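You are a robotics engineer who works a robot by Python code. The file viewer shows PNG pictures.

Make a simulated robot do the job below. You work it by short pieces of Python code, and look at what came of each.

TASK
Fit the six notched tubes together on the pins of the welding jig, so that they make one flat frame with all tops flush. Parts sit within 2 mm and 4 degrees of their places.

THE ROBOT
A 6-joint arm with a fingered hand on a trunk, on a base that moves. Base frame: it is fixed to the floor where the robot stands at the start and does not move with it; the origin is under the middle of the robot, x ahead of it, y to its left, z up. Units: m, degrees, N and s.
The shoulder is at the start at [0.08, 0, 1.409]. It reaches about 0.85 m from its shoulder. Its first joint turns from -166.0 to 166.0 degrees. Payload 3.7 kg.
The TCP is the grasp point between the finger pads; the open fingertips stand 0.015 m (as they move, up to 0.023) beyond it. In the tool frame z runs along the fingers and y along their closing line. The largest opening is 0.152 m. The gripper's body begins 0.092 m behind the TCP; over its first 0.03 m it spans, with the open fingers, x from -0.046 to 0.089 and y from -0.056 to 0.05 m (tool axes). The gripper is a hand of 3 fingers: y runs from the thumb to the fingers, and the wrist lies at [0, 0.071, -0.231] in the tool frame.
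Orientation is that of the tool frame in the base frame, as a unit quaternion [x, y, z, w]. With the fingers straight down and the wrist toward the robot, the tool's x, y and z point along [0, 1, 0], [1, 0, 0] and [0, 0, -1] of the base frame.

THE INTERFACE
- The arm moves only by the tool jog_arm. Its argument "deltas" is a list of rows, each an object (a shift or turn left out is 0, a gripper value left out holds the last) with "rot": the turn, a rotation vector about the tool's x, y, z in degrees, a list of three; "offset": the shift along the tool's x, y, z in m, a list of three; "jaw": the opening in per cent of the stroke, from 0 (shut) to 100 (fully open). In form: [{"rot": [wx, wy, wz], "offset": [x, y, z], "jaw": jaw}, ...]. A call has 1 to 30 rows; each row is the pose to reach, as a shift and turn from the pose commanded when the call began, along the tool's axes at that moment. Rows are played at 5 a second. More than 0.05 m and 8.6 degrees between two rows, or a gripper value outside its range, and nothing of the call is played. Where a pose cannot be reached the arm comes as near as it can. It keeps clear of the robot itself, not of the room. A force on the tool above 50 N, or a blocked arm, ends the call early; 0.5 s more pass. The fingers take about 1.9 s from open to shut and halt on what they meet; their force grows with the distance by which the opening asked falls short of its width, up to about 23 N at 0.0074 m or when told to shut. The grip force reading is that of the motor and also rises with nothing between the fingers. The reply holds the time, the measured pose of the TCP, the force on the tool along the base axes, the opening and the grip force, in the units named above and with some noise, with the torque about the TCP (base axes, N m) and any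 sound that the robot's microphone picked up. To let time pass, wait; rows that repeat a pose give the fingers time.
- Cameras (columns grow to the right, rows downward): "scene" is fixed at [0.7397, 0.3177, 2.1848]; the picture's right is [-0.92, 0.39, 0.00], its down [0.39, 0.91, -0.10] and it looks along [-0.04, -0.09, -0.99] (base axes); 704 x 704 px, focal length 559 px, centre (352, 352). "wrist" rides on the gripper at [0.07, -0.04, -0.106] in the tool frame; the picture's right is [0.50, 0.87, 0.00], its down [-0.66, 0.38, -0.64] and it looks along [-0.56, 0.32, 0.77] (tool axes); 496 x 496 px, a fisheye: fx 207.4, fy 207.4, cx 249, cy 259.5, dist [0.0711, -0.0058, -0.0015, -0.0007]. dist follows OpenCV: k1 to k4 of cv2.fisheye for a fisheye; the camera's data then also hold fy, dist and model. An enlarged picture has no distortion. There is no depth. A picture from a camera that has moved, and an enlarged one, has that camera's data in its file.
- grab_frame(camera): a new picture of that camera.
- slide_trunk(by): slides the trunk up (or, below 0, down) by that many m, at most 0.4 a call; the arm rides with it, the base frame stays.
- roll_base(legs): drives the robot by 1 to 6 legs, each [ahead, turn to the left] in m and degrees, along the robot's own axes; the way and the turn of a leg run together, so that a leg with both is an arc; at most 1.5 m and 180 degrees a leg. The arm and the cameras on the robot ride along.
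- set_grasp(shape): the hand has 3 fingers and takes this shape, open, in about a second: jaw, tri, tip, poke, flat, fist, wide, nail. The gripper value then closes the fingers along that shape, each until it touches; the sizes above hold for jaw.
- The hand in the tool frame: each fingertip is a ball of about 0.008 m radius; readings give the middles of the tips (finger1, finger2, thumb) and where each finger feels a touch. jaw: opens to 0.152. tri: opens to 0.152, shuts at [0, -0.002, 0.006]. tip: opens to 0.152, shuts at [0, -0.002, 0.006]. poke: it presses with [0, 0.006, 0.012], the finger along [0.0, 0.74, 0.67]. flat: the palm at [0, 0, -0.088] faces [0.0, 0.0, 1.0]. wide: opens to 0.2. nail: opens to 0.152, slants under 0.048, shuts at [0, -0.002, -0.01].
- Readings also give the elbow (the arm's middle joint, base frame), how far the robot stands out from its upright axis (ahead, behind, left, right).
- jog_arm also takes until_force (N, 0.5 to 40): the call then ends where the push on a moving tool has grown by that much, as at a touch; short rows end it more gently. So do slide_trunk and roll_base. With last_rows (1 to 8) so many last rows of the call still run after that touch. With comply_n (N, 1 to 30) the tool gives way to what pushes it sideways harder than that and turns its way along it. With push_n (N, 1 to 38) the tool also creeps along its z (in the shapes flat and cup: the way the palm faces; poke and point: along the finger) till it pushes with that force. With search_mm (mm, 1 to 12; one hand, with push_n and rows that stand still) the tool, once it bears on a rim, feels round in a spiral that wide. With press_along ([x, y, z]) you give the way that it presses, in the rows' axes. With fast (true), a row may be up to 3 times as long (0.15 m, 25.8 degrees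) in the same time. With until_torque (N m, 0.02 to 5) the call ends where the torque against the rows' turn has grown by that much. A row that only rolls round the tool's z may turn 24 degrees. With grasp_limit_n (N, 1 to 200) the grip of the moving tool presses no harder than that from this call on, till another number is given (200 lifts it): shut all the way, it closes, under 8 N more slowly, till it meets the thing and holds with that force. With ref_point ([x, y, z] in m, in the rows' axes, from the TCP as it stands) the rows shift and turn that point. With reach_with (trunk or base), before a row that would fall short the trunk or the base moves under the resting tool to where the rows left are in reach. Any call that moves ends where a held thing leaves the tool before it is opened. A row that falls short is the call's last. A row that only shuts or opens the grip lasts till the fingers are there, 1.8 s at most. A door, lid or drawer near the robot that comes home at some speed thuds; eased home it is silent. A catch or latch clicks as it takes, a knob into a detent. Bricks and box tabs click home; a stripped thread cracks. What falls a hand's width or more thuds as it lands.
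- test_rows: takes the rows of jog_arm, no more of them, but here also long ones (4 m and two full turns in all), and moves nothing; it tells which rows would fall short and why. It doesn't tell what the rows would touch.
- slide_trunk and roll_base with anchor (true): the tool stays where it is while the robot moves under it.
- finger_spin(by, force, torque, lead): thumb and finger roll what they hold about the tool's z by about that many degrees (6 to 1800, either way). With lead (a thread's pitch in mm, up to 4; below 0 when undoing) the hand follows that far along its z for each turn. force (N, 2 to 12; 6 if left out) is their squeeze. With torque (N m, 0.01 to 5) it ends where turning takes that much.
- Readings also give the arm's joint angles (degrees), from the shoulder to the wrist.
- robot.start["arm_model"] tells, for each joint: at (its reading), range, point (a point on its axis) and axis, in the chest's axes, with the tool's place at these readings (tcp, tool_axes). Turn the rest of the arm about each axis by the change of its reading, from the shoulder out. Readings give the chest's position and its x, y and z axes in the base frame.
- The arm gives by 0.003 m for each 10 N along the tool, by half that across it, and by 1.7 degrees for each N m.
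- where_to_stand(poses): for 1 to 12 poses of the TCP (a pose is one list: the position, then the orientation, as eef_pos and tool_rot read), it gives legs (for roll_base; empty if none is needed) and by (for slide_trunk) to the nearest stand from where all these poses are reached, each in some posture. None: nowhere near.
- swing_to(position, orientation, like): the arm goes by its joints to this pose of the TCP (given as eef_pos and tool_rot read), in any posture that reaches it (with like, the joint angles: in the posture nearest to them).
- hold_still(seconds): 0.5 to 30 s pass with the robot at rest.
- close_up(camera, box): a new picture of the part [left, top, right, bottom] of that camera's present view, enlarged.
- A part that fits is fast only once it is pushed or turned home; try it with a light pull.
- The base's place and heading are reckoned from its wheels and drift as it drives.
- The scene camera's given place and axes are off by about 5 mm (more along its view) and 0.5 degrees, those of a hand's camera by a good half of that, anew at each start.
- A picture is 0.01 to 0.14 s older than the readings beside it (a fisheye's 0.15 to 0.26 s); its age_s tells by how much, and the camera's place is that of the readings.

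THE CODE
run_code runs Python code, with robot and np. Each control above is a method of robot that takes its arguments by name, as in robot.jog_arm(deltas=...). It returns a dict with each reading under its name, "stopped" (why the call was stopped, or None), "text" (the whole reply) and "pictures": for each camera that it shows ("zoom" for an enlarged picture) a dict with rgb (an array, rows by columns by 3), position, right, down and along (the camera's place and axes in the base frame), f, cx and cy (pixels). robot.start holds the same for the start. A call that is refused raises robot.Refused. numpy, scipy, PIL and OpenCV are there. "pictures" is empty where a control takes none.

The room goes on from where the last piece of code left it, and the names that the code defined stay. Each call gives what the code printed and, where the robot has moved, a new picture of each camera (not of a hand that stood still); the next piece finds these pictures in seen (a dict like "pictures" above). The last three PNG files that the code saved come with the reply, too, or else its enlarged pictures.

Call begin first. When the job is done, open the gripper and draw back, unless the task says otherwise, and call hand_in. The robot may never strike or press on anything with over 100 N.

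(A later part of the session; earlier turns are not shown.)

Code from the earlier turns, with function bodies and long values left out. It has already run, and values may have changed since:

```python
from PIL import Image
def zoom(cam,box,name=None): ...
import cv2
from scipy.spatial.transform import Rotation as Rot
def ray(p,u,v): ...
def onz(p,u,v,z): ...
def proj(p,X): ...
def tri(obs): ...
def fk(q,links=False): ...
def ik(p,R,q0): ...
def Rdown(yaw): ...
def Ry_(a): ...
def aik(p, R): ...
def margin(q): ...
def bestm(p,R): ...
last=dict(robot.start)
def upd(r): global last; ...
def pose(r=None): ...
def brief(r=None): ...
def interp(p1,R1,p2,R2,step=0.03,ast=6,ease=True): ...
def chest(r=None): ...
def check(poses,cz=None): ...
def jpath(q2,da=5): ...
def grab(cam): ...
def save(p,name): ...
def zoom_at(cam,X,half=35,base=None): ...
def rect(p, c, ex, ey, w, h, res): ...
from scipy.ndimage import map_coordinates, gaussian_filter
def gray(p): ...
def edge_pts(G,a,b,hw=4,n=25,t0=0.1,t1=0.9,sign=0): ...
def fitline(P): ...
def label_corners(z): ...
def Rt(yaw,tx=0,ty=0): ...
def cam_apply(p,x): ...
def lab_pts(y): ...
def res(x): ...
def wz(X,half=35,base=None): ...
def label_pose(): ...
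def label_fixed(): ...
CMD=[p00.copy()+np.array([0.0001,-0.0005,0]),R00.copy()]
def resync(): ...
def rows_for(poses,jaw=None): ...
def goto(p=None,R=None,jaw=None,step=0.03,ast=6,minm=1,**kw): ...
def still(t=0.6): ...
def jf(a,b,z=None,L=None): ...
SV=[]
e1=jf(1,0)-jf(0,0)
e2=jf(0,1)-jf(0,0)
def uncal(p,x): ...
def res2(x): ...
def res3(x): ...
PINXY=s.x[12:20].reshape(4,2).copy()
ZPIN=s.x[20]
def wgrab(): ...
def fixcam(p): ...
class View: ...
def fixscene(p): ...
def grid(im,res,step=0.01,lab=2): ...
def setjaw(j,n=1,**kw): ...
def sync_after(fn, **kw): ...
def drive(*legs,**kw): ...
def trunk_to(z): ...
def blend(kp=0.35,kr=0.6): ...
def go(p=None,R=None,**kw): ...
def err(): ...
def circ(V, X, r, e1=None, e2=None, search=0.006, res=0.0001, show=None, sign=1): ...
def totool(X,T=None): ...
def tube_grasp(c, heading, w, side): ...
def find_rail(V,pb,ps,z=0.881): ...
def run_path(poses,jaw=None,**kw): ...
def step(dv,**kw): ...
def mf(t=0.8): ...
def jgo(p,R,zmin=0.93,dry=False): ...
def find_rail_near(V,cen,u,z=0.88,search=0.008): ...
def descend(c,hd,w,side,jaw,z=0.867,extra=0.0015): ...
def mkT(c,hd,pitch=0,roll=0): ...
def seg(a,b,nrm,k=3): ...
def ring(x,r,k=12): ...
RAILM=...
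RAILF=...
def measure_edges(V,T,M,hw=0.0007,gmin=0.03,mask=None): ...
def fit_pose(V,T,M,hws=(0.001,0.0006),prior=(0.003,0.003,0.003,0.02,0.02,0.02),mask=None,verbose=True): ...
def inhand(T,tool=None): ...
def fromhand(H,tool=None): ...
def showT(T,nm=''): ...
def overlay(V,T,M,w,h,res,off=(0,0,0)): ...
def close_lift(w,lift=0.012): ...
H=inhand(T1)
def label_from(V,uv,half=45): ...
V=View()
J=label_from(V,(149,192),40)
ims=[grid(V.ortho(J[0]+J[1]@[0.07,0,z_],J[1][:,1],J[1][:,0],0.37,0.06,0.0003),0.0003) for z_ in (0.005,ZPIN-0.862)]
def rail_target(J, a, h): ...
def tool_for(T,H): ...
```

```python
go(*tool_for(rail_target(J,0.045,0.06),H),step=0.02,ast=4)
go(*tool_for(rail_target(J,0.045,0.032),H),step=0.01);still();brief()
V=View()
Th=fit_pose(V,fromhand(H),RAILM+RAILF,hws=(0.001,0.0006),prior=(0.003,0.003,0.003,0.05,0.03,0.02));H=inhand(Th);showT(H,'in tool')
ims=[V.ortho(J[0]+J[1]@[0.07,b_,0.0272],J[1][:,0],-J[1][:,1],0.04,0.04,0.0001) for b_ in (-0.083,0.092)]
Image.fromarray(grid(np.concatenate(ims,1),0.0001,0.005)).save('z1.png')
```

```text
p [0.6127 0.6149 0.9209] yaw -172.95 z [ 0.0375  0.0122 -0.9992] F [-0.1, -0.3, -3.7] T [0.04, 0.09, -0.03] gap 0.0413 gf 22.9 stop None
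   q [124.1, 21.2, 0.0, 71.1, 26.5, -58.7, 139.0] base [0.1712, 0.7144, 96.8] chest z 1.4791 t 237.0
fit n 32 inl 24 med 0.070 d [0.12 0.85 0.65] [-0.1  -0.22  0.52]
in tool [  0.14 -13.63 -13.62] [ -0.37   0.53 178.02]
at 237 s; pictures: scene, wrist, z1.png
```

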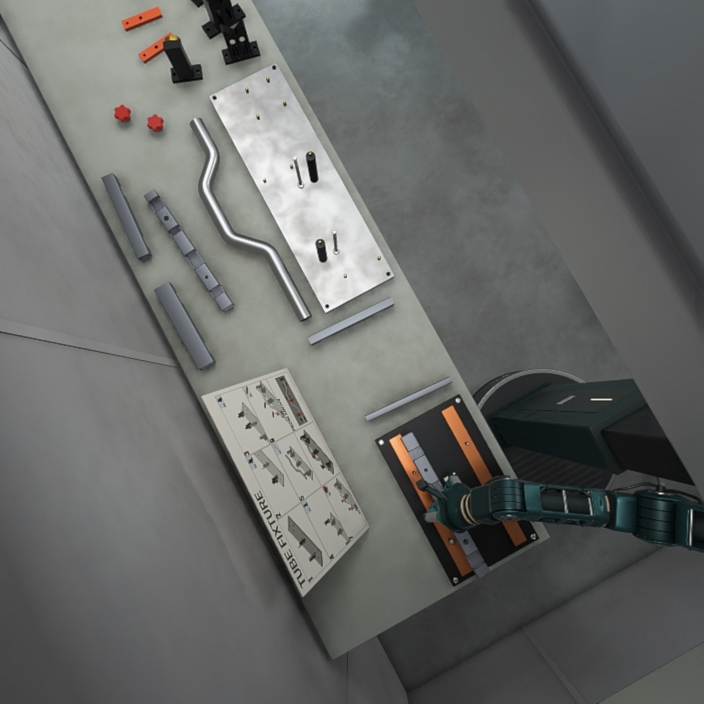

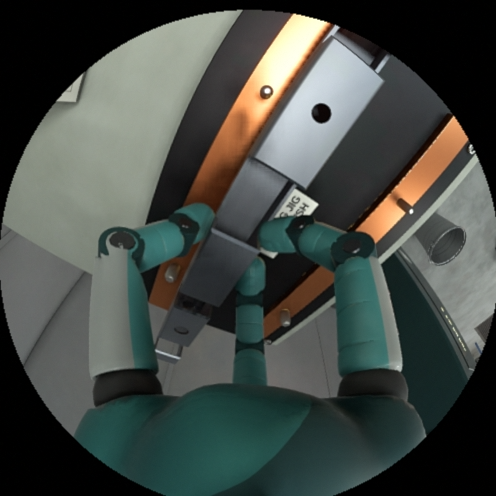

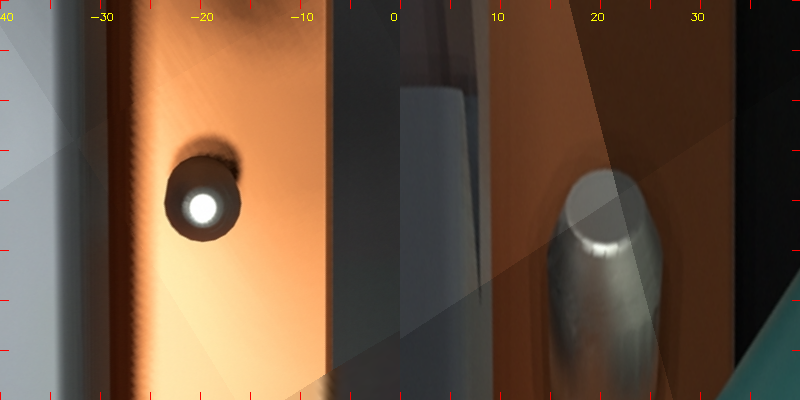

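```python
def _tile(s,i,j):
    if (i,j) not in s.tiles:
        T=s.T;m=4
        b=[max(0,i*T-m),max(0,j*T-m),min(s.n,(i+1)*T+m),min(s.n,(j+1)*T+m)]
        s.tiles[i,j]=zoom(s.cam,b)
    z=s.tiles[i,j]
    for k in ['position','right','down','along']: z[k]=s.p[k]
    if 'gain' not in z:
        T=s.T;g=[(a,b) for a in np.arange(i*T+2,(i+1)*T,4.) for b in np.arange(j*T+2,(j+1)*T,4.) if a<s.n and b<s.n and (s.cam!='wrist' or np.hypot(a-249,b-259.5)<244)]
        z['gain']=1.
        if len(g)>5:
            X=np.array([np.add(*ray(s.p,a,b)) for a,b in g]);w=proj(z,X)-.5;g=np.array(g)-.5
            A=map_coordinates(gaussian_filter(gray(z),4),[w[:,1],w[:,0]],order=1);B=map_coordinates(gray(s.p),[g[:,1],g[:,0]],order=1)
            ok=(A>10)&(A<240)&(B>10)&(B<240)
            if ok.sum()>5: z['gain']=float(np.median(B[ok]/A[ok]))
        z['rgb']=z['rgb'].astype(np.float32)*z['gain']
    return z
View.tile=_tile
def rail_fit(V,T,search=0.004,prior=(0.003,0.003,0.003,0.05,0.03,0.02)):
    c,R=T;sh=[]
    hb,_=circ(V,c+R@[-0.092,0,0],0.0063,R[:,0],-R[:,1],search,show=sh);hs,_=circ(V,c+R@[0.083,0,0],0.0043,R[:,0],-R[:,1],search,show=sh)
    Image.fromarray(np.concatenate(sh,1)).save('holes.png')
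    u=(hs-hb)/np.linalg.norm(hs-hb);R2=np.c_[u,np.cross(R[:,2],u),R[:,2]]
    return fit_pose(V,((hb+hs)/2+u*0.0045,R2),RAILM+RAILF,hws=(0.001,0.001,0.0006),prior=prior)
Th=rail_fit(V,Th);H=inhand(Th);showT(H,'in tool');showT(Th,'world')
PINJ=[np.array([a,b,0.0272]) for a,b in [(-0.07,-0.083),(0.07,-0.083),(-0.07,0.092),(0.07,0.092)]]
def pin_tiles(V,J,w=0.02,res=0.0000625):
    ims=[]
    for k,P in enumerate(PINJ):
        im=np.ascontiguousarray(V.ortho(J[0]+J[1]@P,J[1][:,0],-J[1][:,1],w,w,res));c_=int((im.shape[0]-1)/2*16)
        cv2.circle(im,(c_,c_),int((0.002 if k<2 else 0.004)/res*16),(255,0,0),1,cv2.LINE_AA,4);ims.append(im)
    return np.concatenate(ims,1)
Image.fromarray(np.concatenate([overlay(V,Th,RAILM+RAILF,0.18,0.055,0.00015,(x_,0,0)) for x_ in (-0.08,0.07)],0)).save('z1.png')
Image.fromarray(pin_tiles(V,J)).save('z2.png')
```

```text
fit n 33 inl 22 med 0.057 d [-0.03 -0.26 -0.5 ] [ 0.66 -0.18 -0.36]
in tool [ -1.62 -13.39 -13.11] [ -0.4    0.7  178.69]
world [625.17 618.59 934.26] [-82.6   -0.33   0.77]
at 237 s; pictures: holes.png, z1.png, z2.png
```

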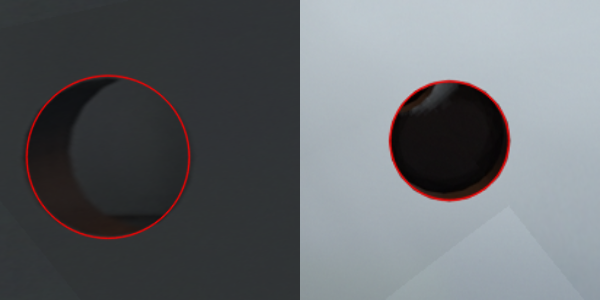

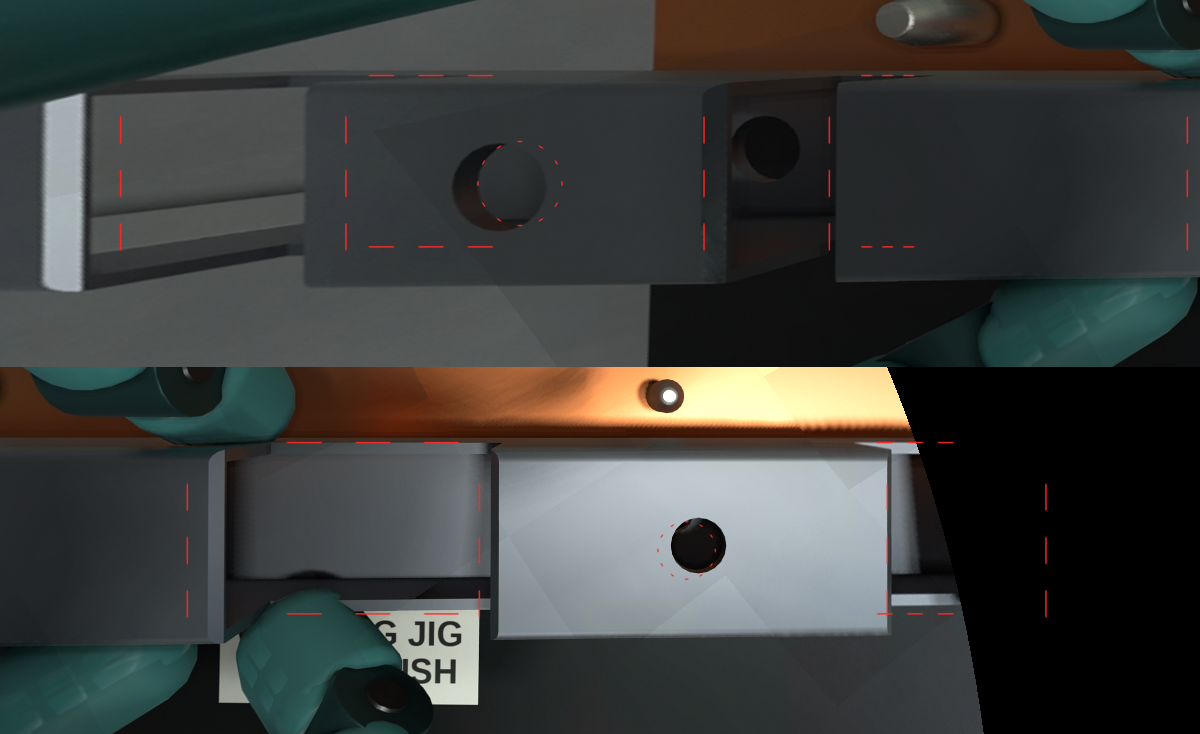

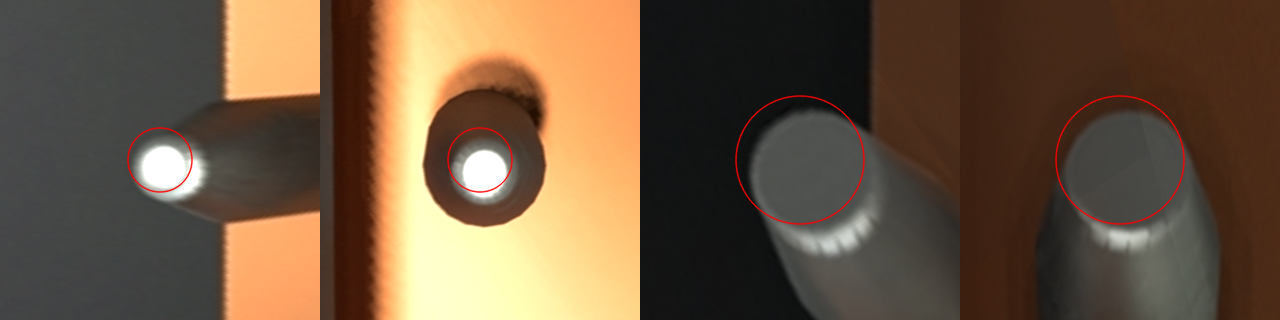

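```python
def edge_score(V,T,M):
    c,R=T;A=np.array([m[0] for m in M]);D=np.array([m[1] for m in M]);N=np.array([m[2] for m in M])
    P=A[:,None,None]+np.array([-.0003,.0003])[None,:,None,None]*N[:,None,None]+np.linspace(-.4,.4,4)[None,None,:,None]*D[:,None,None]
    col=V.sample(P.reshape(-1,3)@R.T+c).reshape(len(M),2,4,3);ok=col.sum(3).min((1,2))>0
    g=np.log(col.mean((2,3))+8);return (np.minimum(np.abs(g[:,0]-g[:,1]),0.15)*ok).sum()
def rail_fit(V,T,search=0.006,prior=(0.003,0.003,0.003,0.05,0.03,0.02),span=5):
    c,R=T;sh=[];o=V.p['position']
    hb,_=circ(V,c+R@[-0.092,0,0],0.0063,R[:,0],-R[:,1],search,show=sh);hs,_=circ(V,c+R@[0.083,0,0],0.0043,R[:,0],-R[:,1],search,show=sh)
    Image.fromarray(np.concatenate(sh,1)).save('holes.png')
    best=None
    for k in np.arange(-span,span+.01,0.1)*0.018:
        a=o+(hb-o)*(1+k);b=o+(hs-o)*(1-k);s_=0.175/np.linalg.norm(a-b);a=o+(a-o)*s_;b=o+(b-o)*s_
        u=(b-a)/0.175;y=np.cross(R[:,2],u);y/=np.linalg.norm(y);T2=((a+b)/2+u*0.0045,np.c_[u,y,np.cross(u,y)])
        sc=edge_score(V,T2,RAILM)
        if best is None or sc>best[0]: best=(sc,T2,k)
    return fit_pose(V,best[1],RAILM+RAILF,hws=(0.001,0.001,0.0006),prior=prior)
Th=rail_fit(V,Th);H=inhand(Th);showT(H,'in tool');showT(Th,'world')
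Image.fromarray(np.concatenate([overlay(V,Th,RAILM+RAILF,0.18,0.055,0.00015,(x_,0,0)) for x_ in (-0.08,0.07)],0)).save('z1.png')
```

```text
fit n 59 inl 58 med 0.020 d [ 0.06 -0.04 -0.15] [-0.22  0.05 -0.03]
in tool [  0.84 -13.38 -12.5 ] [ -0.18  -1.56 178.46]
world [625.47 616.15 933.64] [-82.74   1.94   0.55]
at 237 s; pictures: holes.png, z1.png
```

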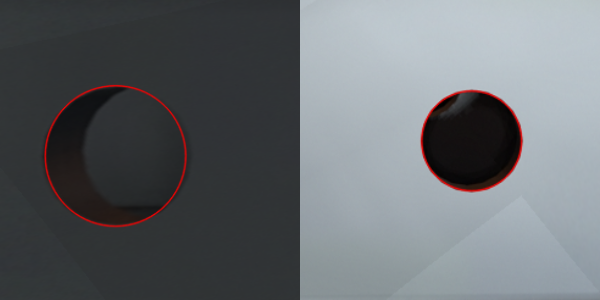

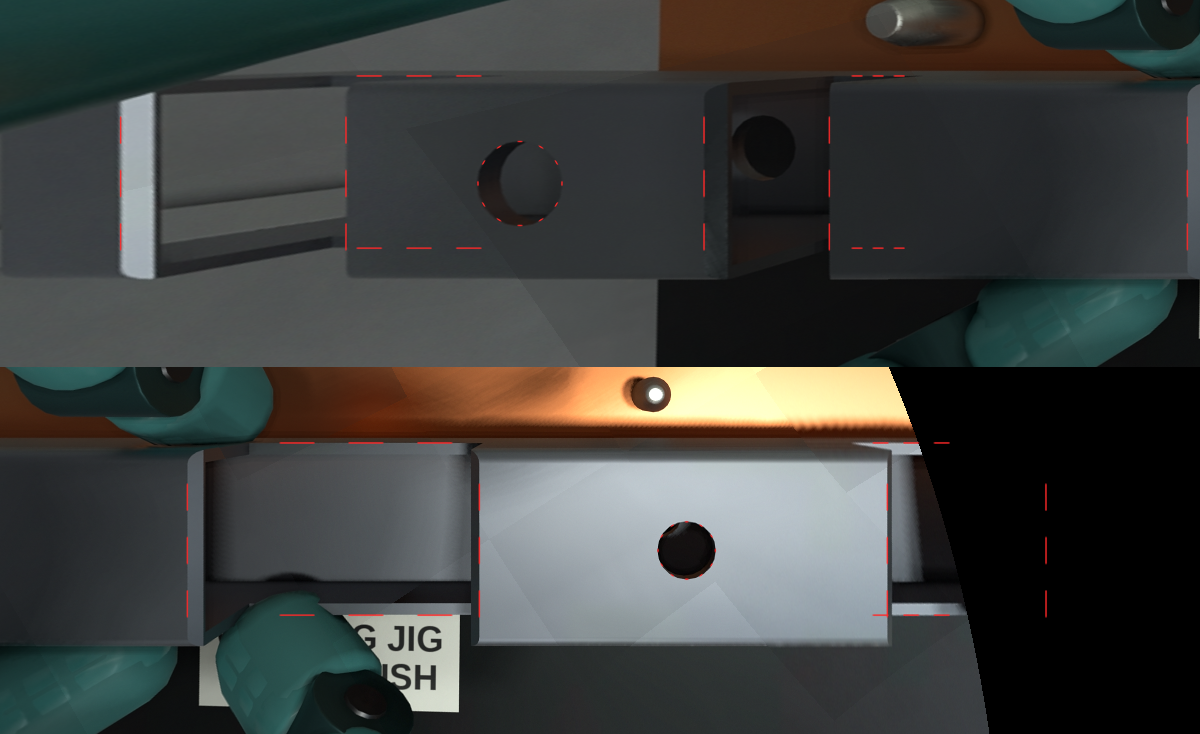

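```python
def ring3(c,r,k=10):
    return [(np.array(c)+np.array([r*np.cos(t),r*np.sin(t),0])/1000,np.array([-np.sin(t),np.cos(t),0])*r*0.2/1000,np.array([np.cos(t),np.sin(t),0])) for t in np.arange(k)*2*np.pi/k]
LABM=seg((-14,-33,0),(-14,33,0),(1,0,0),6)+seg((14,-33,0),(14,33,0),(1,0,0),6)+seg((-12,-35,0),(12,-35,0),(0,1,0),3)+seg((-12,35,0),(12,35,0),(0,1,0),3)
PINM=sum([ring3(P,1.45 if k<2 else 3.55) for k,P in enumerate(PINJ)],[])
J=(J[0]+J[1]@[0.0003,-0.00058,0],J[1])
def jig_fit(V,J,M=None,hws=(0.0006,0.0004),mask=None):
    return fit_pose(V,J,M or LABM+PINM,hws=hws,prior=(0.002,0.002,0.001,0.002,0.002,0.005),mask=mask)
J2=jig_fit(V,J);showT(J,'manual');showT(J2,'fit')
J=(J2[0],mkT(J2[0],Rot.from_matrix(J2[1]).as_euler('ZYX',degrees=True)[0])[1])
goto(*tool_for(rail_target(J,0.07,0.030),H),step=0.008,ast=1)
goto(*tool_for(rail_target(J,0.07,0.0215),H),step=0.004);still();brief()
V=View()
Th=rail_fit(V,fromhand(H),search=0.003,span=2);H=inhand(Th);showT(H,'in tool')
J2=jig_fit(V,J,hws=(0.001,0.0006,0.0004),mask=lambda a:a[0]<0.05);showT(J2,'jig')
def rel(T,J): return (J[1].T@(T[0]-J[0]),J[1].T@T[1])
def holes_in(T,J):
    c,R=rel(T,J);print('bottom holes in jig frame',np.round((c+R@[0.083,0,-0.03])*1000,2),np.round((c+R@[-0.092,0,-0.03])*1000,2))
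holes_in(Th,J2);holes_in(Th,J)
Image.fromarray(pin_tiles(V,J2)).save('z2.png')
```

```text
fit n 41 inl 26 med 0.063 d [-0.06 -0.35  0.19] [-0.16 -0.13  0.02]
manual [580.34 611.39 862.  ] [6.8 0.  0. ]
fit [580.32 611.04 862.19] [ 6.82 -0.13 -0.16]
p [0.637  0.6179 0.9115] yaw -173.50 z [ 0.0255 -0.0255 -0.9994] F [-0.3, -0.2, -4.6] T [-0.03, 0.06, 0.03] gap 0.0415 gf 22.8 stop None
   q [121.1, 25.5, 0.0, 62.3, 23.5, -52.7, 140.3] base [0.1712, 0.7144, 96.8] chest z 1.4791 t 241.2
fit n 59 inl 59 med 0.021 d [ 0.07 -0.02 -0.13] [-0.11  0.11 -0.04]
in tool [  0.73 -13.4  -12.53] [ -0.13  -1.23 178.35]
fit n 25 inl 17 med 0.016 d [-0.17  0.51 -1.22] [-0.02 -0.17  0.06]
jig [580.08 611.52 860.97] [ 6.88 -0.17 -0.02]
bottom holes in jig frame [ 70.07 -83.66  33.  ] [70.41 91.34 32.05]
bottom holes in jig frame [ 69.88 -83.07  32.01] [70.06 91.93 31.  ]
at 241 s; pictures: scene, wrist, holes.png, z2.png
```

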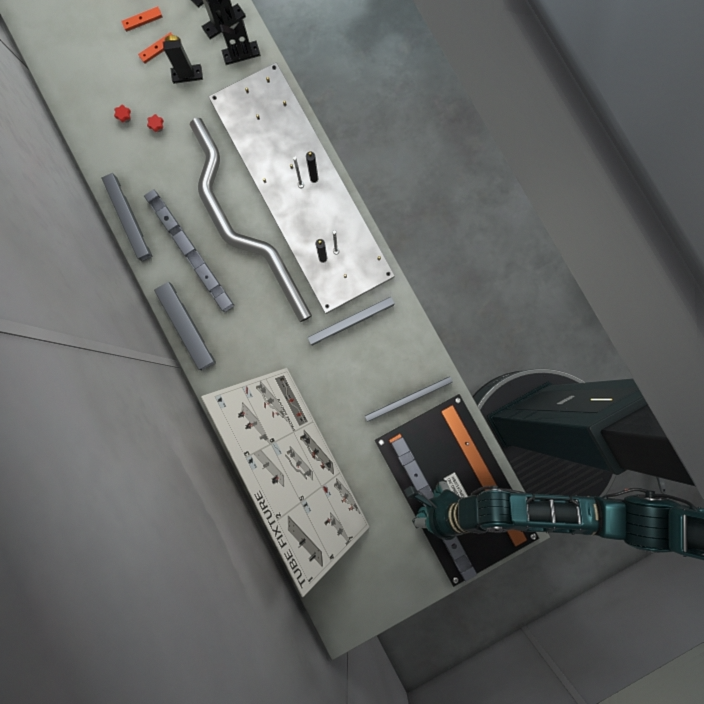

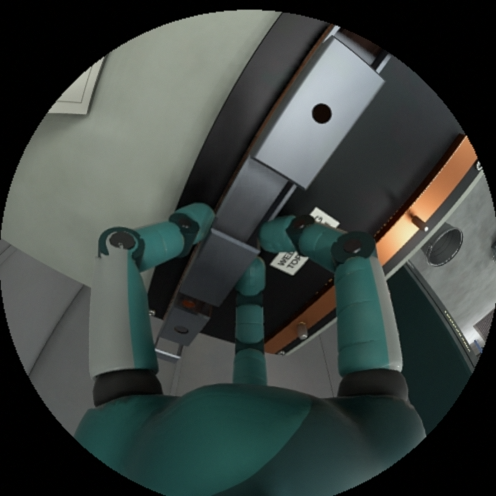

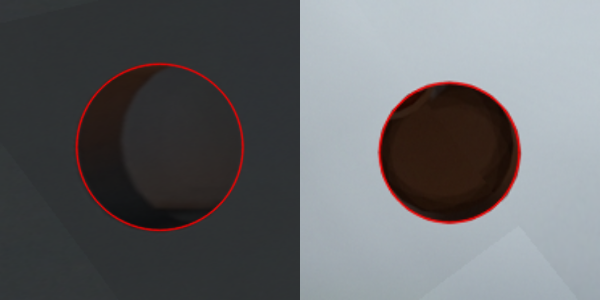

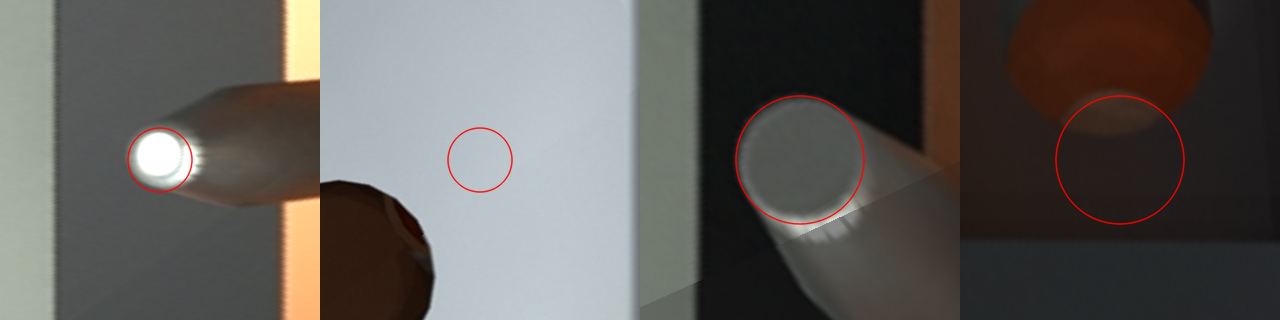

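```python
step(J[1]@[-0.0001,0.0004,0])
z_seat=CMD[0][2]-0.022
goto(CMD[0]+[0,0,-0.010],step=0.002,until_force=5);print(mf(),CMD[0][2]-z_seat)
if CMD[0][2]-z_seat<0.0125:
    goto(np.r_[CMD[0][:2],z_seat-0.002],step=0.002,until_force=6);print(mf(),CMD[0][2]-z_seat)
V=View()
Th=rail_fit(V,fromhand(H),search=0.003,span=2);showT(inhand(Th),'in tool')
J2=jig_fit(V,J2,hws=(0.001,0.0006,0.0004),mask=lambda a:a[0]<0.05);holes_in(Th,J2)
```

```text
(array([ 0.16,  0.17, -4.97]), array([0.  , 0.08, 0.01])) 0.01200000000000001
(array([ 0.77, -0.48, -3.07]), array([0.  , 0.02, 0.  ])) -0.0020000000000000018
fit n 59 inl 53 med 0.023 d [ 0.04 -0.01 -0.05] [ 0.3   0.04 -0.03]
in tool [  0.83 -13.24 -12.82] [ -0.16  -1.6  178.65]
fit n 29 inl 24 med 0.035 d [ 0.13 -0.52 -0.68] [ 0.1   0.12 -0.15]
bottom holes in jig frame [ 70.01 -82.42   9.72] [69.78 92.58  9.58]
at 249 s; pictures: scene, wrist, holes.png
```

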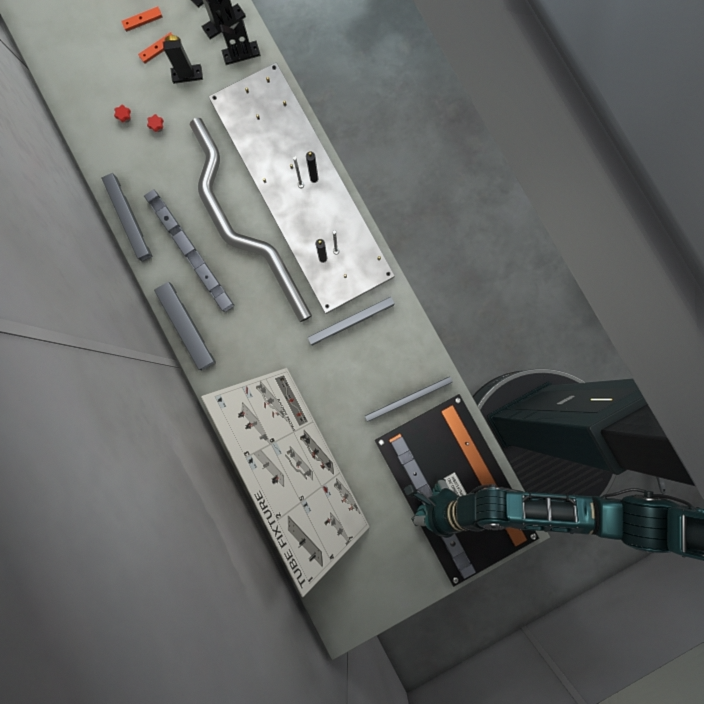

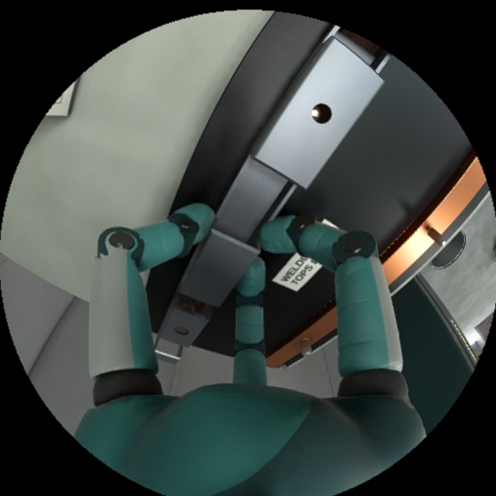

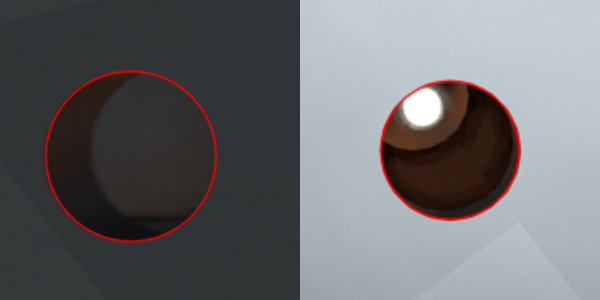

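```python
def settle(fz=0.5,nmax=8,dz=0.0006):
    for i in range(nmax):
        step([0,0,-dz]);f,t=mf();print('  z %.4f'%CMD[0][2],f,t)
        if f[2]>fz: return True
    return False
ok=settle()
setjaw(24,2);setjaw(32,2);setjaw(42,3);still();print(last.get('touch'),last['mean force'])
goto(CMD[0]+[0,0,0.04],step=0.01,until_force=5);go(CMD[0]+[-0.01,0,0.02],Rdown(186.8));still()
V=View()
J2=jig_fit(V,J,hws=(0.0012,0.0008,0.0005),mask=lambda a:a[0]<0.05);showT(J2,'jig')
Th=rail_fit(V,rail_target(J2,0.07,0),search=0.003,span=2);showT(rel(Th,J2),'rail in jig');holes_in(Th,J2)
```

```text
z 0.8862 [ 1.01 -1.03 -2.85] [0.   0.01 0.  ]
  z 0.8856 [ 1.95 -1.07  0.16] [-0.02 -0.07  0.  ]
  z 0.8850 [ 1.41 -0.99  0.09] [ 0.08 -0.06  0.05]
  z 0.8844 [-0.5   0.13  2.65] [0.05 0.02 0.02]
None [0.11, 0.11, 0.12]
fit n 28 inl 19 med 0.034 d [0.74 0.33 0.58] [-0.03 -0.87 -0.01]
jig [581.01 611.46 862.77] [ 6.81 -0.87 -0.03]
fit n 63 inl 54 med 0.034 d [-0.   -0.01  0.08] [-0.88 -0.02 -0.  ]
rail in jig [69.72  0.56 38.18] [-90.05  -0.02  -0.88]
bottom holes in jig frame [ 69.19 -82.45   8.22] [69.34 92.55  8.15]
at 263 s; pictures: scene, wrist, holes.png
```

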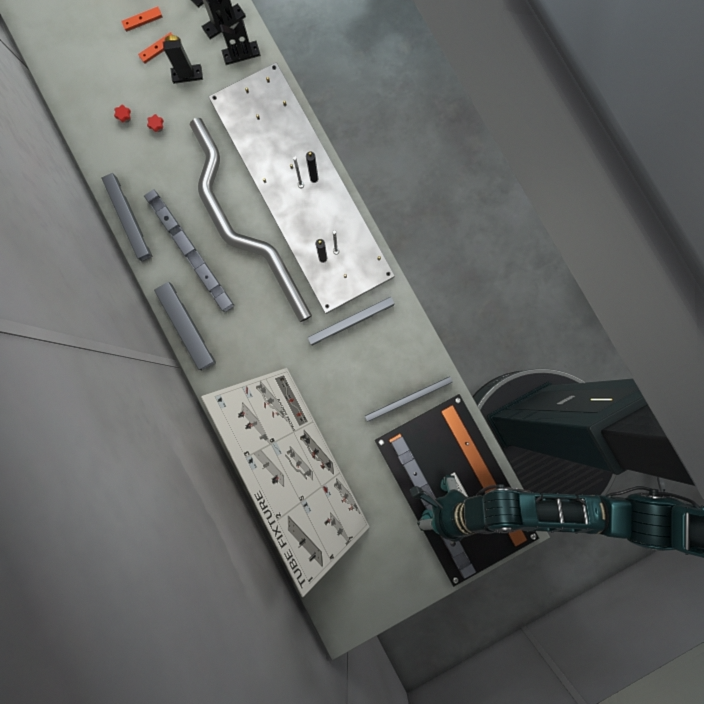

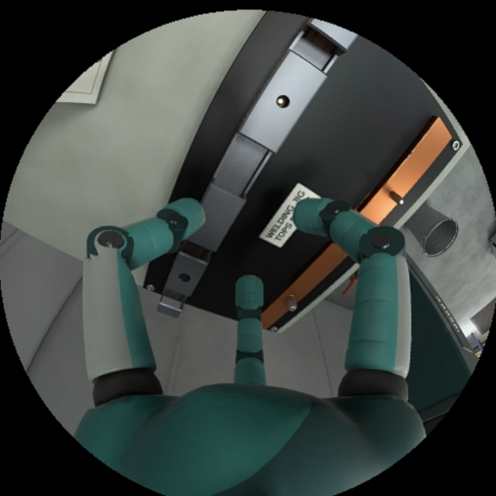

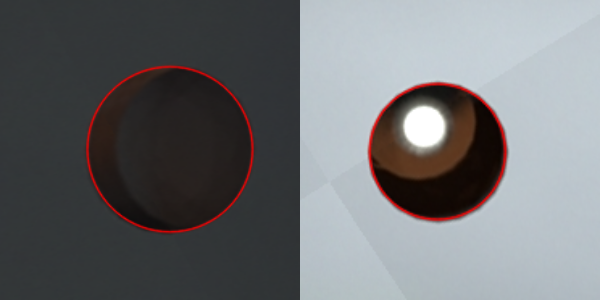

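```python
RAILA=rel(Th,J2)
def hdg(): return last['robot x, y, heading'][2]
def rpose(az,r,z,rel_):
    c,C=chest();a=hdg()+az;sh=c+C@[0.08,0,0]
    return np.array([sh[0]+r*np.cos(np.radians(a)),sh[1]+r*np.sin(np.radians(a)),z]),Rdown(a+rel_)
go([0.58,0.60,1.02],Rdown(-165))
drive((-0.40,0));blend()
jgo(*rpose(-15,0.40,1.08,-148),zmin=1.0)
drive((-0.43,0));blend();still();brief()
```

```text
sync err [-0.4 -1.   1.7] [ 0.1  -0.02 -0.12]
margin 16 16 n 27 min [0.2689 0.2319 1.0216] max [0.6612 0.7943 1.08  ]
sync err [ 0.   1.7 -0.2] [-0.03 -0.13  0.06]
p [0.3249 0.3602 1.0807] yaw -66.82 z [ 0.0039  0.0008 -1.    ] F [0.5, 0.4, 0.5] T [-0.03, -0.01, -0.02] gap 0.0634 gf 0.1 stop None
   q [21.6, 15.2, 0.0, 117.5, 23.6, -98.5, 152.7] base [0.2765, -0.1128, 96.7] chest z 1.4782 t 277.0
at 277 s; pictures: scene, wrist
```

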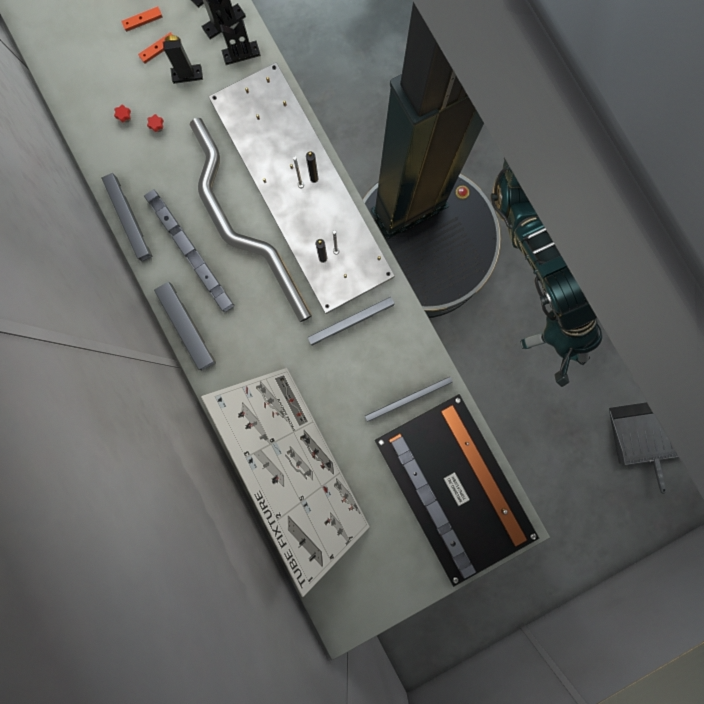

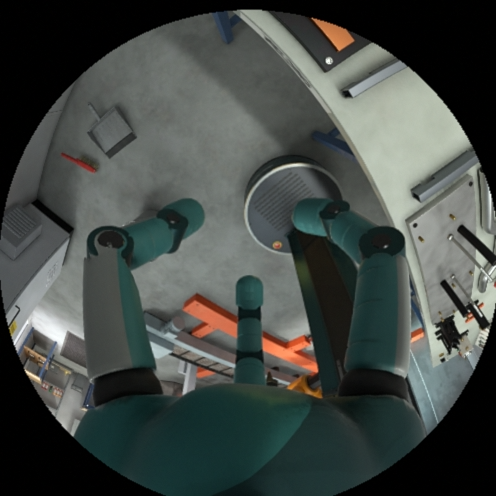

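```python
V=View()
im=V.ortho([0.45,0.0,0.0],np.array([1.,0,0]),np.array([0,-1.,0]),1.0,0.8,0.00125)
Image.fromarray(grid(im,0.00125,0.05,2)).save('z1.png')
print(onz(V.p,314,136,0.0),last['robot x, y, heading'])
```

```text
[0.5856 0.1157 0.    ] [0.2765, -0.1128, 96.7]
at 277 s; pictures: z1.png
```

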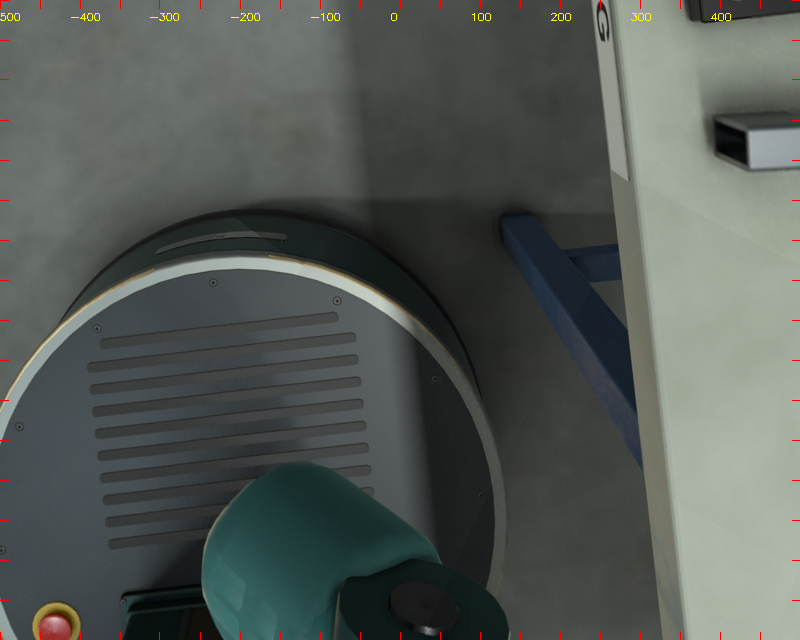

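```python
drive((0,-84),(0.055,0));blend();brief()
cB=np.array([0.966,-0.151,0.88]);pg,Rg=tube_grasp(cB,104,0.03,1)
for cz in (1.44,1.40,1.36,1.33): print(cz,check([(np.r_[pg[:2],z],Rg) for z in (1.02,0.95,0.9,0.867)],cz))
```

```text
sync err [ 2.2 -0.1 -1.9] [ 0.06  0.12 -0.19]
p [ 0.8062 -0.114   1.0786] yaw -152.26 z [-0.0038 -0.0024 -1.    ] F [0.4, 0.7, 0.5] T [0.01, -0.01, -0.01] gap 0.0634 gf 0.1 stop None
   q [21.7, 15.2, 0.0, 117.5, 23.6, -98.6, 152.7] base [0.3295, -0.0976, 11.4] chest z 1.4791 t 282.1
1.44 [15, 19, 23, 10]
1.4 [13, 16, 20, 23]
1.36 [11, 14, 17, 19]
1.33 [10, 13, 15, 17]
at 282 s; pictures: scene, wrist
```

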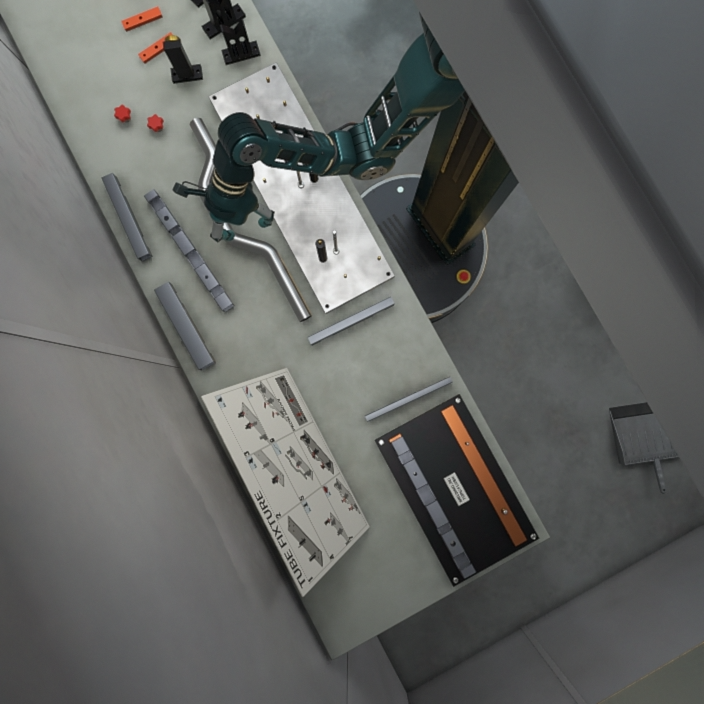

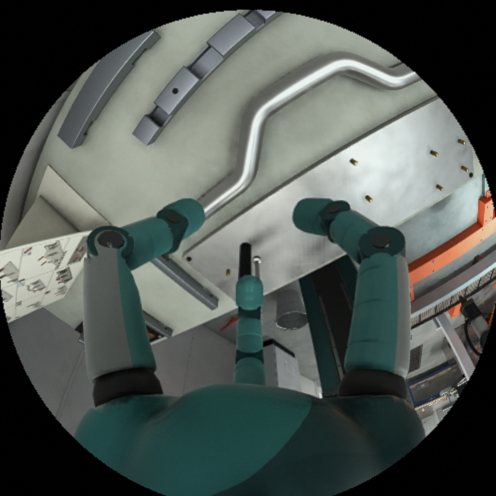

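```python
trunk_to(1.41)
go(np.r_[pg[:2],1.0],Rg);go(np.r_[pg[:2],0.94],Rg);still();brief();print(last['elbow'])
V=View()
```

```text
sync err [ 1.1  0.1 -0.7] [ 0.13 -0.   -0.08]
p [ 0.9602 -0.15    0.9392] yaw -166.19 z [ 0.0016 -0.0012 -1.    ] F [-0.9, 0.2, 0.6] T [-0.02, 0.03, 0.0] gap 0.0634 gf 0.0 stop None
   q [21.0, 35.5, 0.0, 65.6, 16.4, -64.3, 154.3] base [0.3293, -0.0976, 11.4] chest z 1.4111 t 287.8
[0.6306, -0.1239, 1.1538]
at 288 s; pictures: scene, wrist
```

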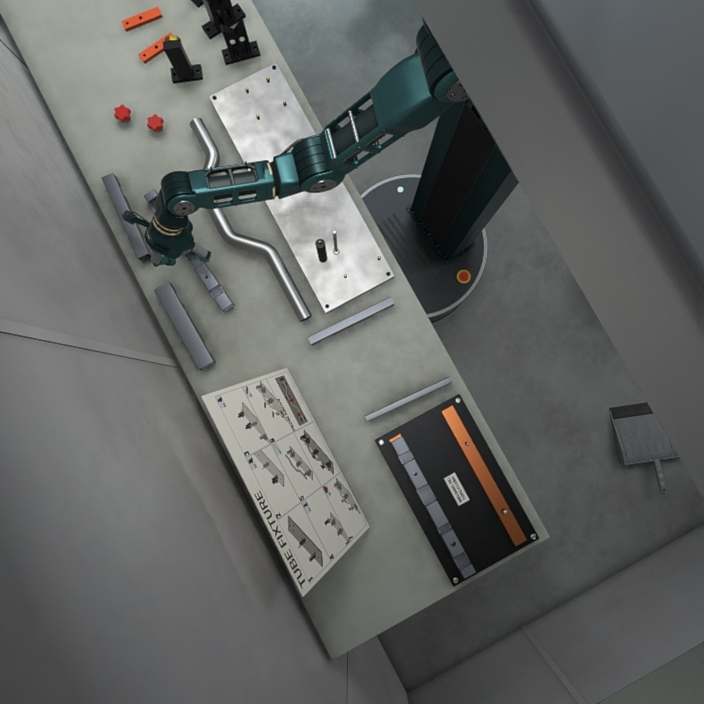

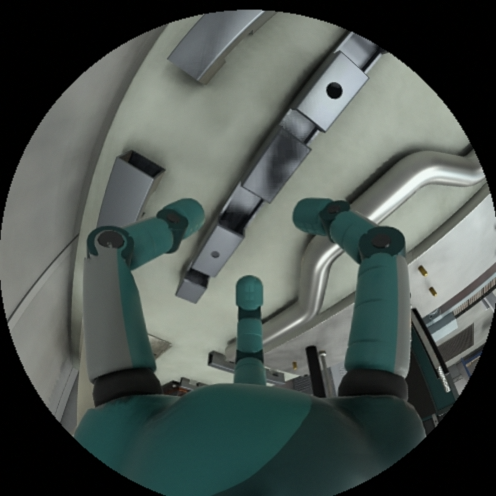

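```python
cen,u,hd=find_rail(V,(334,90),(213,254),0.88)
T0=fit_pose(V,mkT(cen,hd),RAILM+RAILF);showT(T0,'railB')
Image.fromarray(np.concatenate([overlay(V,T0,RAILM+RAILF,0.18,0.055,0.00015,(x_,0,0)) for x_ in (-0.08,0.085)],0)).save('z1.png')
hd=Rot.from_matrix(T0[1]).as_euler('ZYX',degrees=True)[0]
descend(T0[0]+T0[1][:,0]*0.001,hd,0.03,1,42,z=T0[0][2]-0.013,extra=0.003)
```

```text
holes [ 0.9833 -0.2645  0.88  ] [ 0.9486 -0.092   0.88  ] r 6.21 4.32 spacing 175.97 heading 101.38
fit n 64 inl 57 med 0.027 d [ 0.32 -0.22  0.91] [ 0.05  0.05 -0.  ]
railB [ 965.3  -173.99  880.91] [101.37   0.05   0.05]
read-cmd [ 1.2  0.9 -1.8] [0.07 0.09 0.23]
F [ 0.02 -0.22 -0.21] touch None None
at 293 s; pictures: scene, wrist, holes.png, z1.png
```

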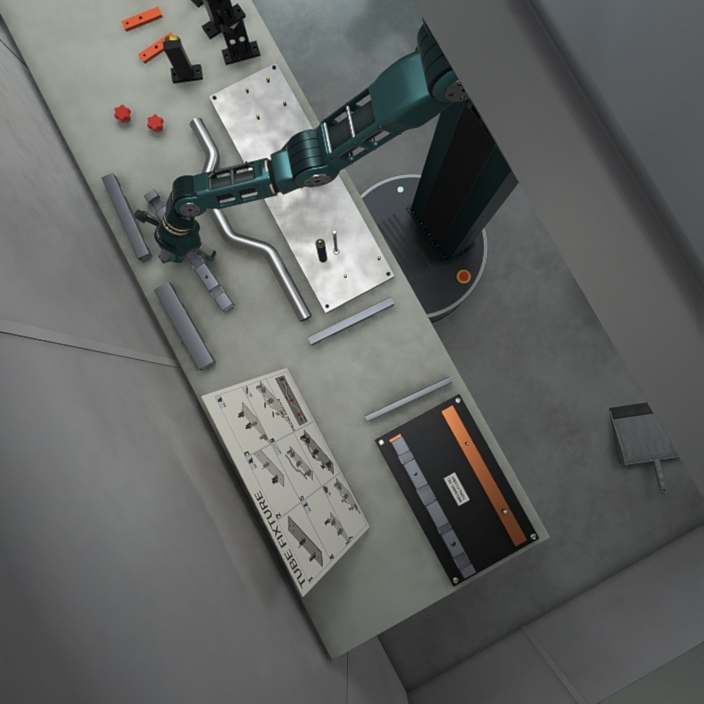

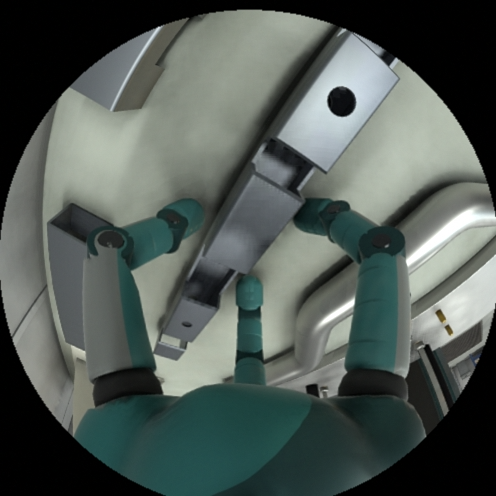

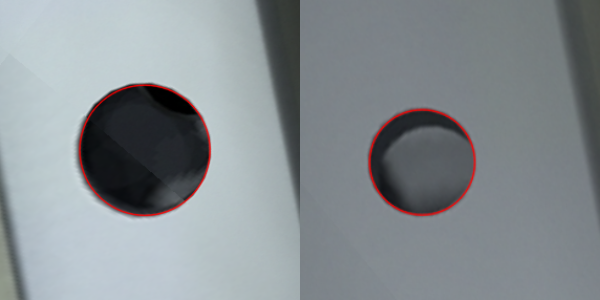

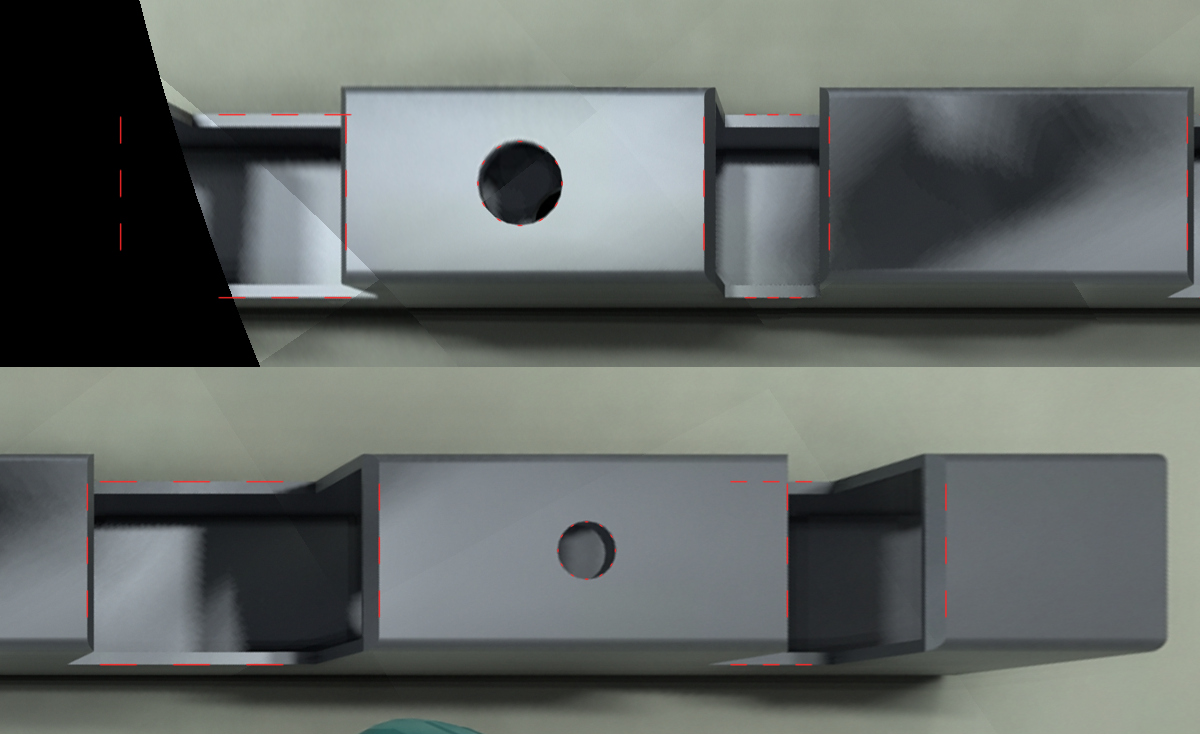

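```python
close_lift(0.03)
go(CMD[0]+[0,0,0.06],step=0.015)
go([0.90,-0.19,1.02],Rdown(-160),step=0.02,ast=3)
trunk_to(1.476);still();brief();print(last['fingertips'])
```

```text
F [ 0.    0.02 -4.76] T [-0.03  0.04 -0.04] gap 0.0415 [[0.0158, 0.009, 0.0024], [-0.0156, 0.0089, 0.0022], [0.0002, -0.0313, 0.0062]] [[0.0159, 0.0042, 0.0059], [-0.0156, 0.004, 0.0055], [0.0, -0.0253, 0.0068]]
sync err [ 2.5  2.3 -0.8] [-0.03  0.17 -0.02]
p [ 0.9012 -0.1889  1.0851] yaw -160.05 z [-0.0028 -0.0005 -1.    ] F [0.0, -0.2, -5.2] T [-0.05, 0.03, -0.01] gap 0.0424 gf 22.6 stop None
   q [28.1, 31.4, 0.0, 91.6, 22.6, -89.2, 149.9] base [0.3293, -0.0976, 11.4] chest z 1.4762 t 306.5
[[0.0158, 0.009, 0.0024], [-0.0156, 0.0089, 0.0022], [0.0002, -0.0313, 0.0062]]
at 307 s; pictures: scene, wrist
```

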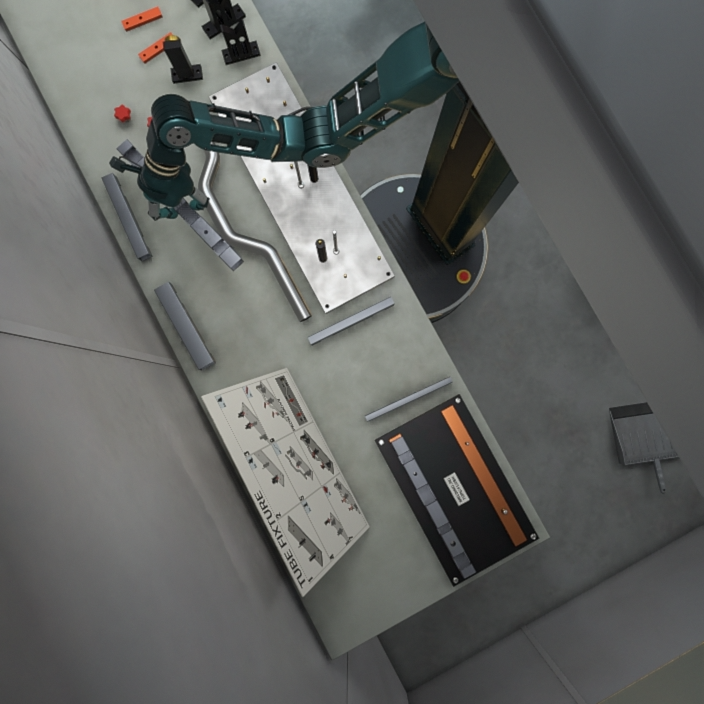

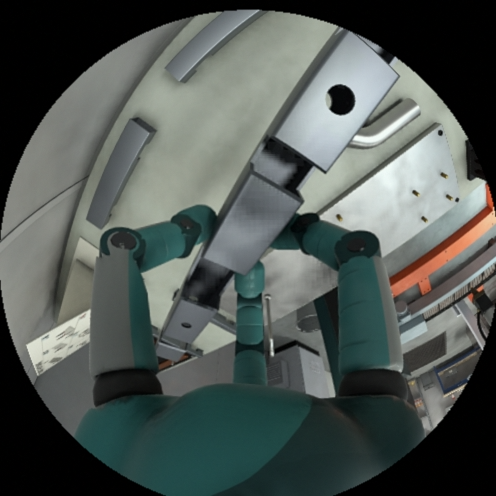

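```python
go([0.76,-0.14,1.07],Rdown(-150),step=0.02,ast=3)
upd(robot.roll_base(legs=[[-0.055,0],[0,84.5]],anchor=True));brief();err();resync()
```

```text
p [ 0.7635 -0.1284  1.0694] yaw -148.57 z [ 0.0008 -0.0027 -1.    ] F [0.3, -0.6, -5.7] T [-0.03, 0.02, -0.01] gap 0.0422 gf 22.8 stop None
   q [113.8, 32.2, 0.0, 86.7, 28.5, -89.6, 139.1] base [0.2764, -0.1127, 97.3] chest z 1.4744 t 323.5
read-cmd [ 2.6 11.1 -0.6] [-0.12  0.17  1.59]
at 324 s; pictures: scene, wrist
```

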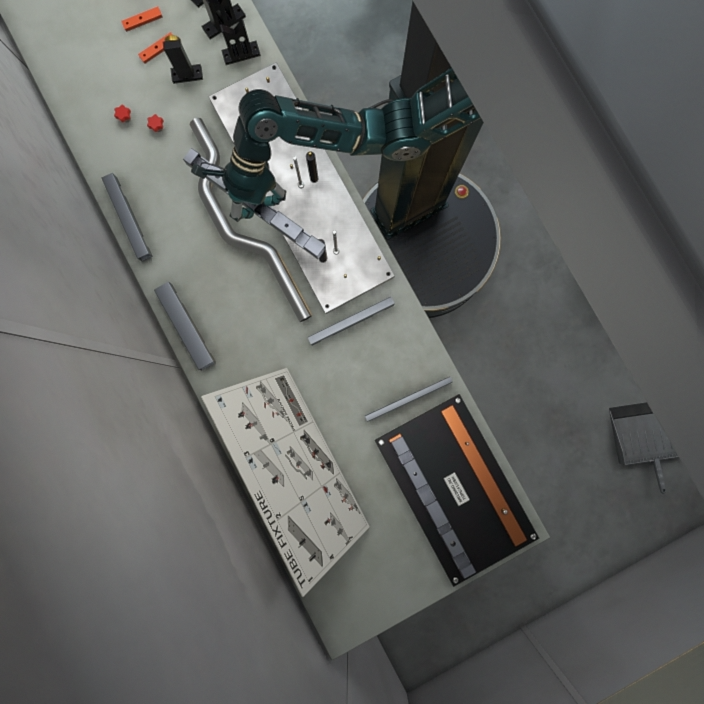

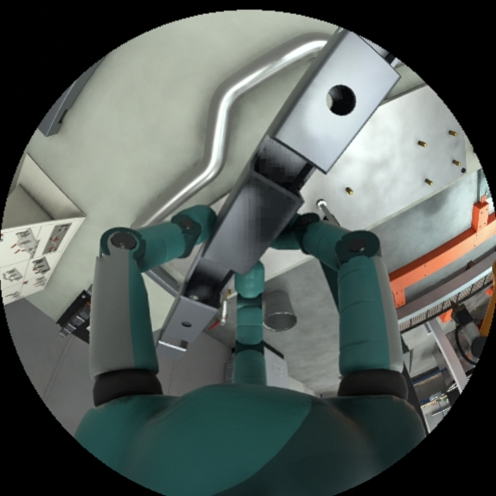

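```python
go([0.70,-0.03,1.06],Rdown(-140),step=0.02,ast=3)
drive((0.21,0));blend()
go([0.66,0.25,1.0],Rdown(-112),step=0.02,ast=3)
go([0.646,0.256,0.93],Rdown(-86),step=0.02,ast=3);still();brief()
```

```text
sync err [-2.2  1.3 -0.4] [-0.02  0.04  0.04]
p [0.6455 0.2537 0.9296] yaw -85.87 z [ 0.0039  0.0041 -1.    ] F [-0.1, -0.4, -4.2] T [-0.04, -0.04, 0.0] gap 0.0422 gf 23.2 stop None
   q [95.6, 19.6, 0.0, 76.8, 40.5, -96.4, 92.0] base [0.2466, 0.0968, 97.4] chest z 1.4742 t 334.8
at 335 s; pictures: scene, wrist
```

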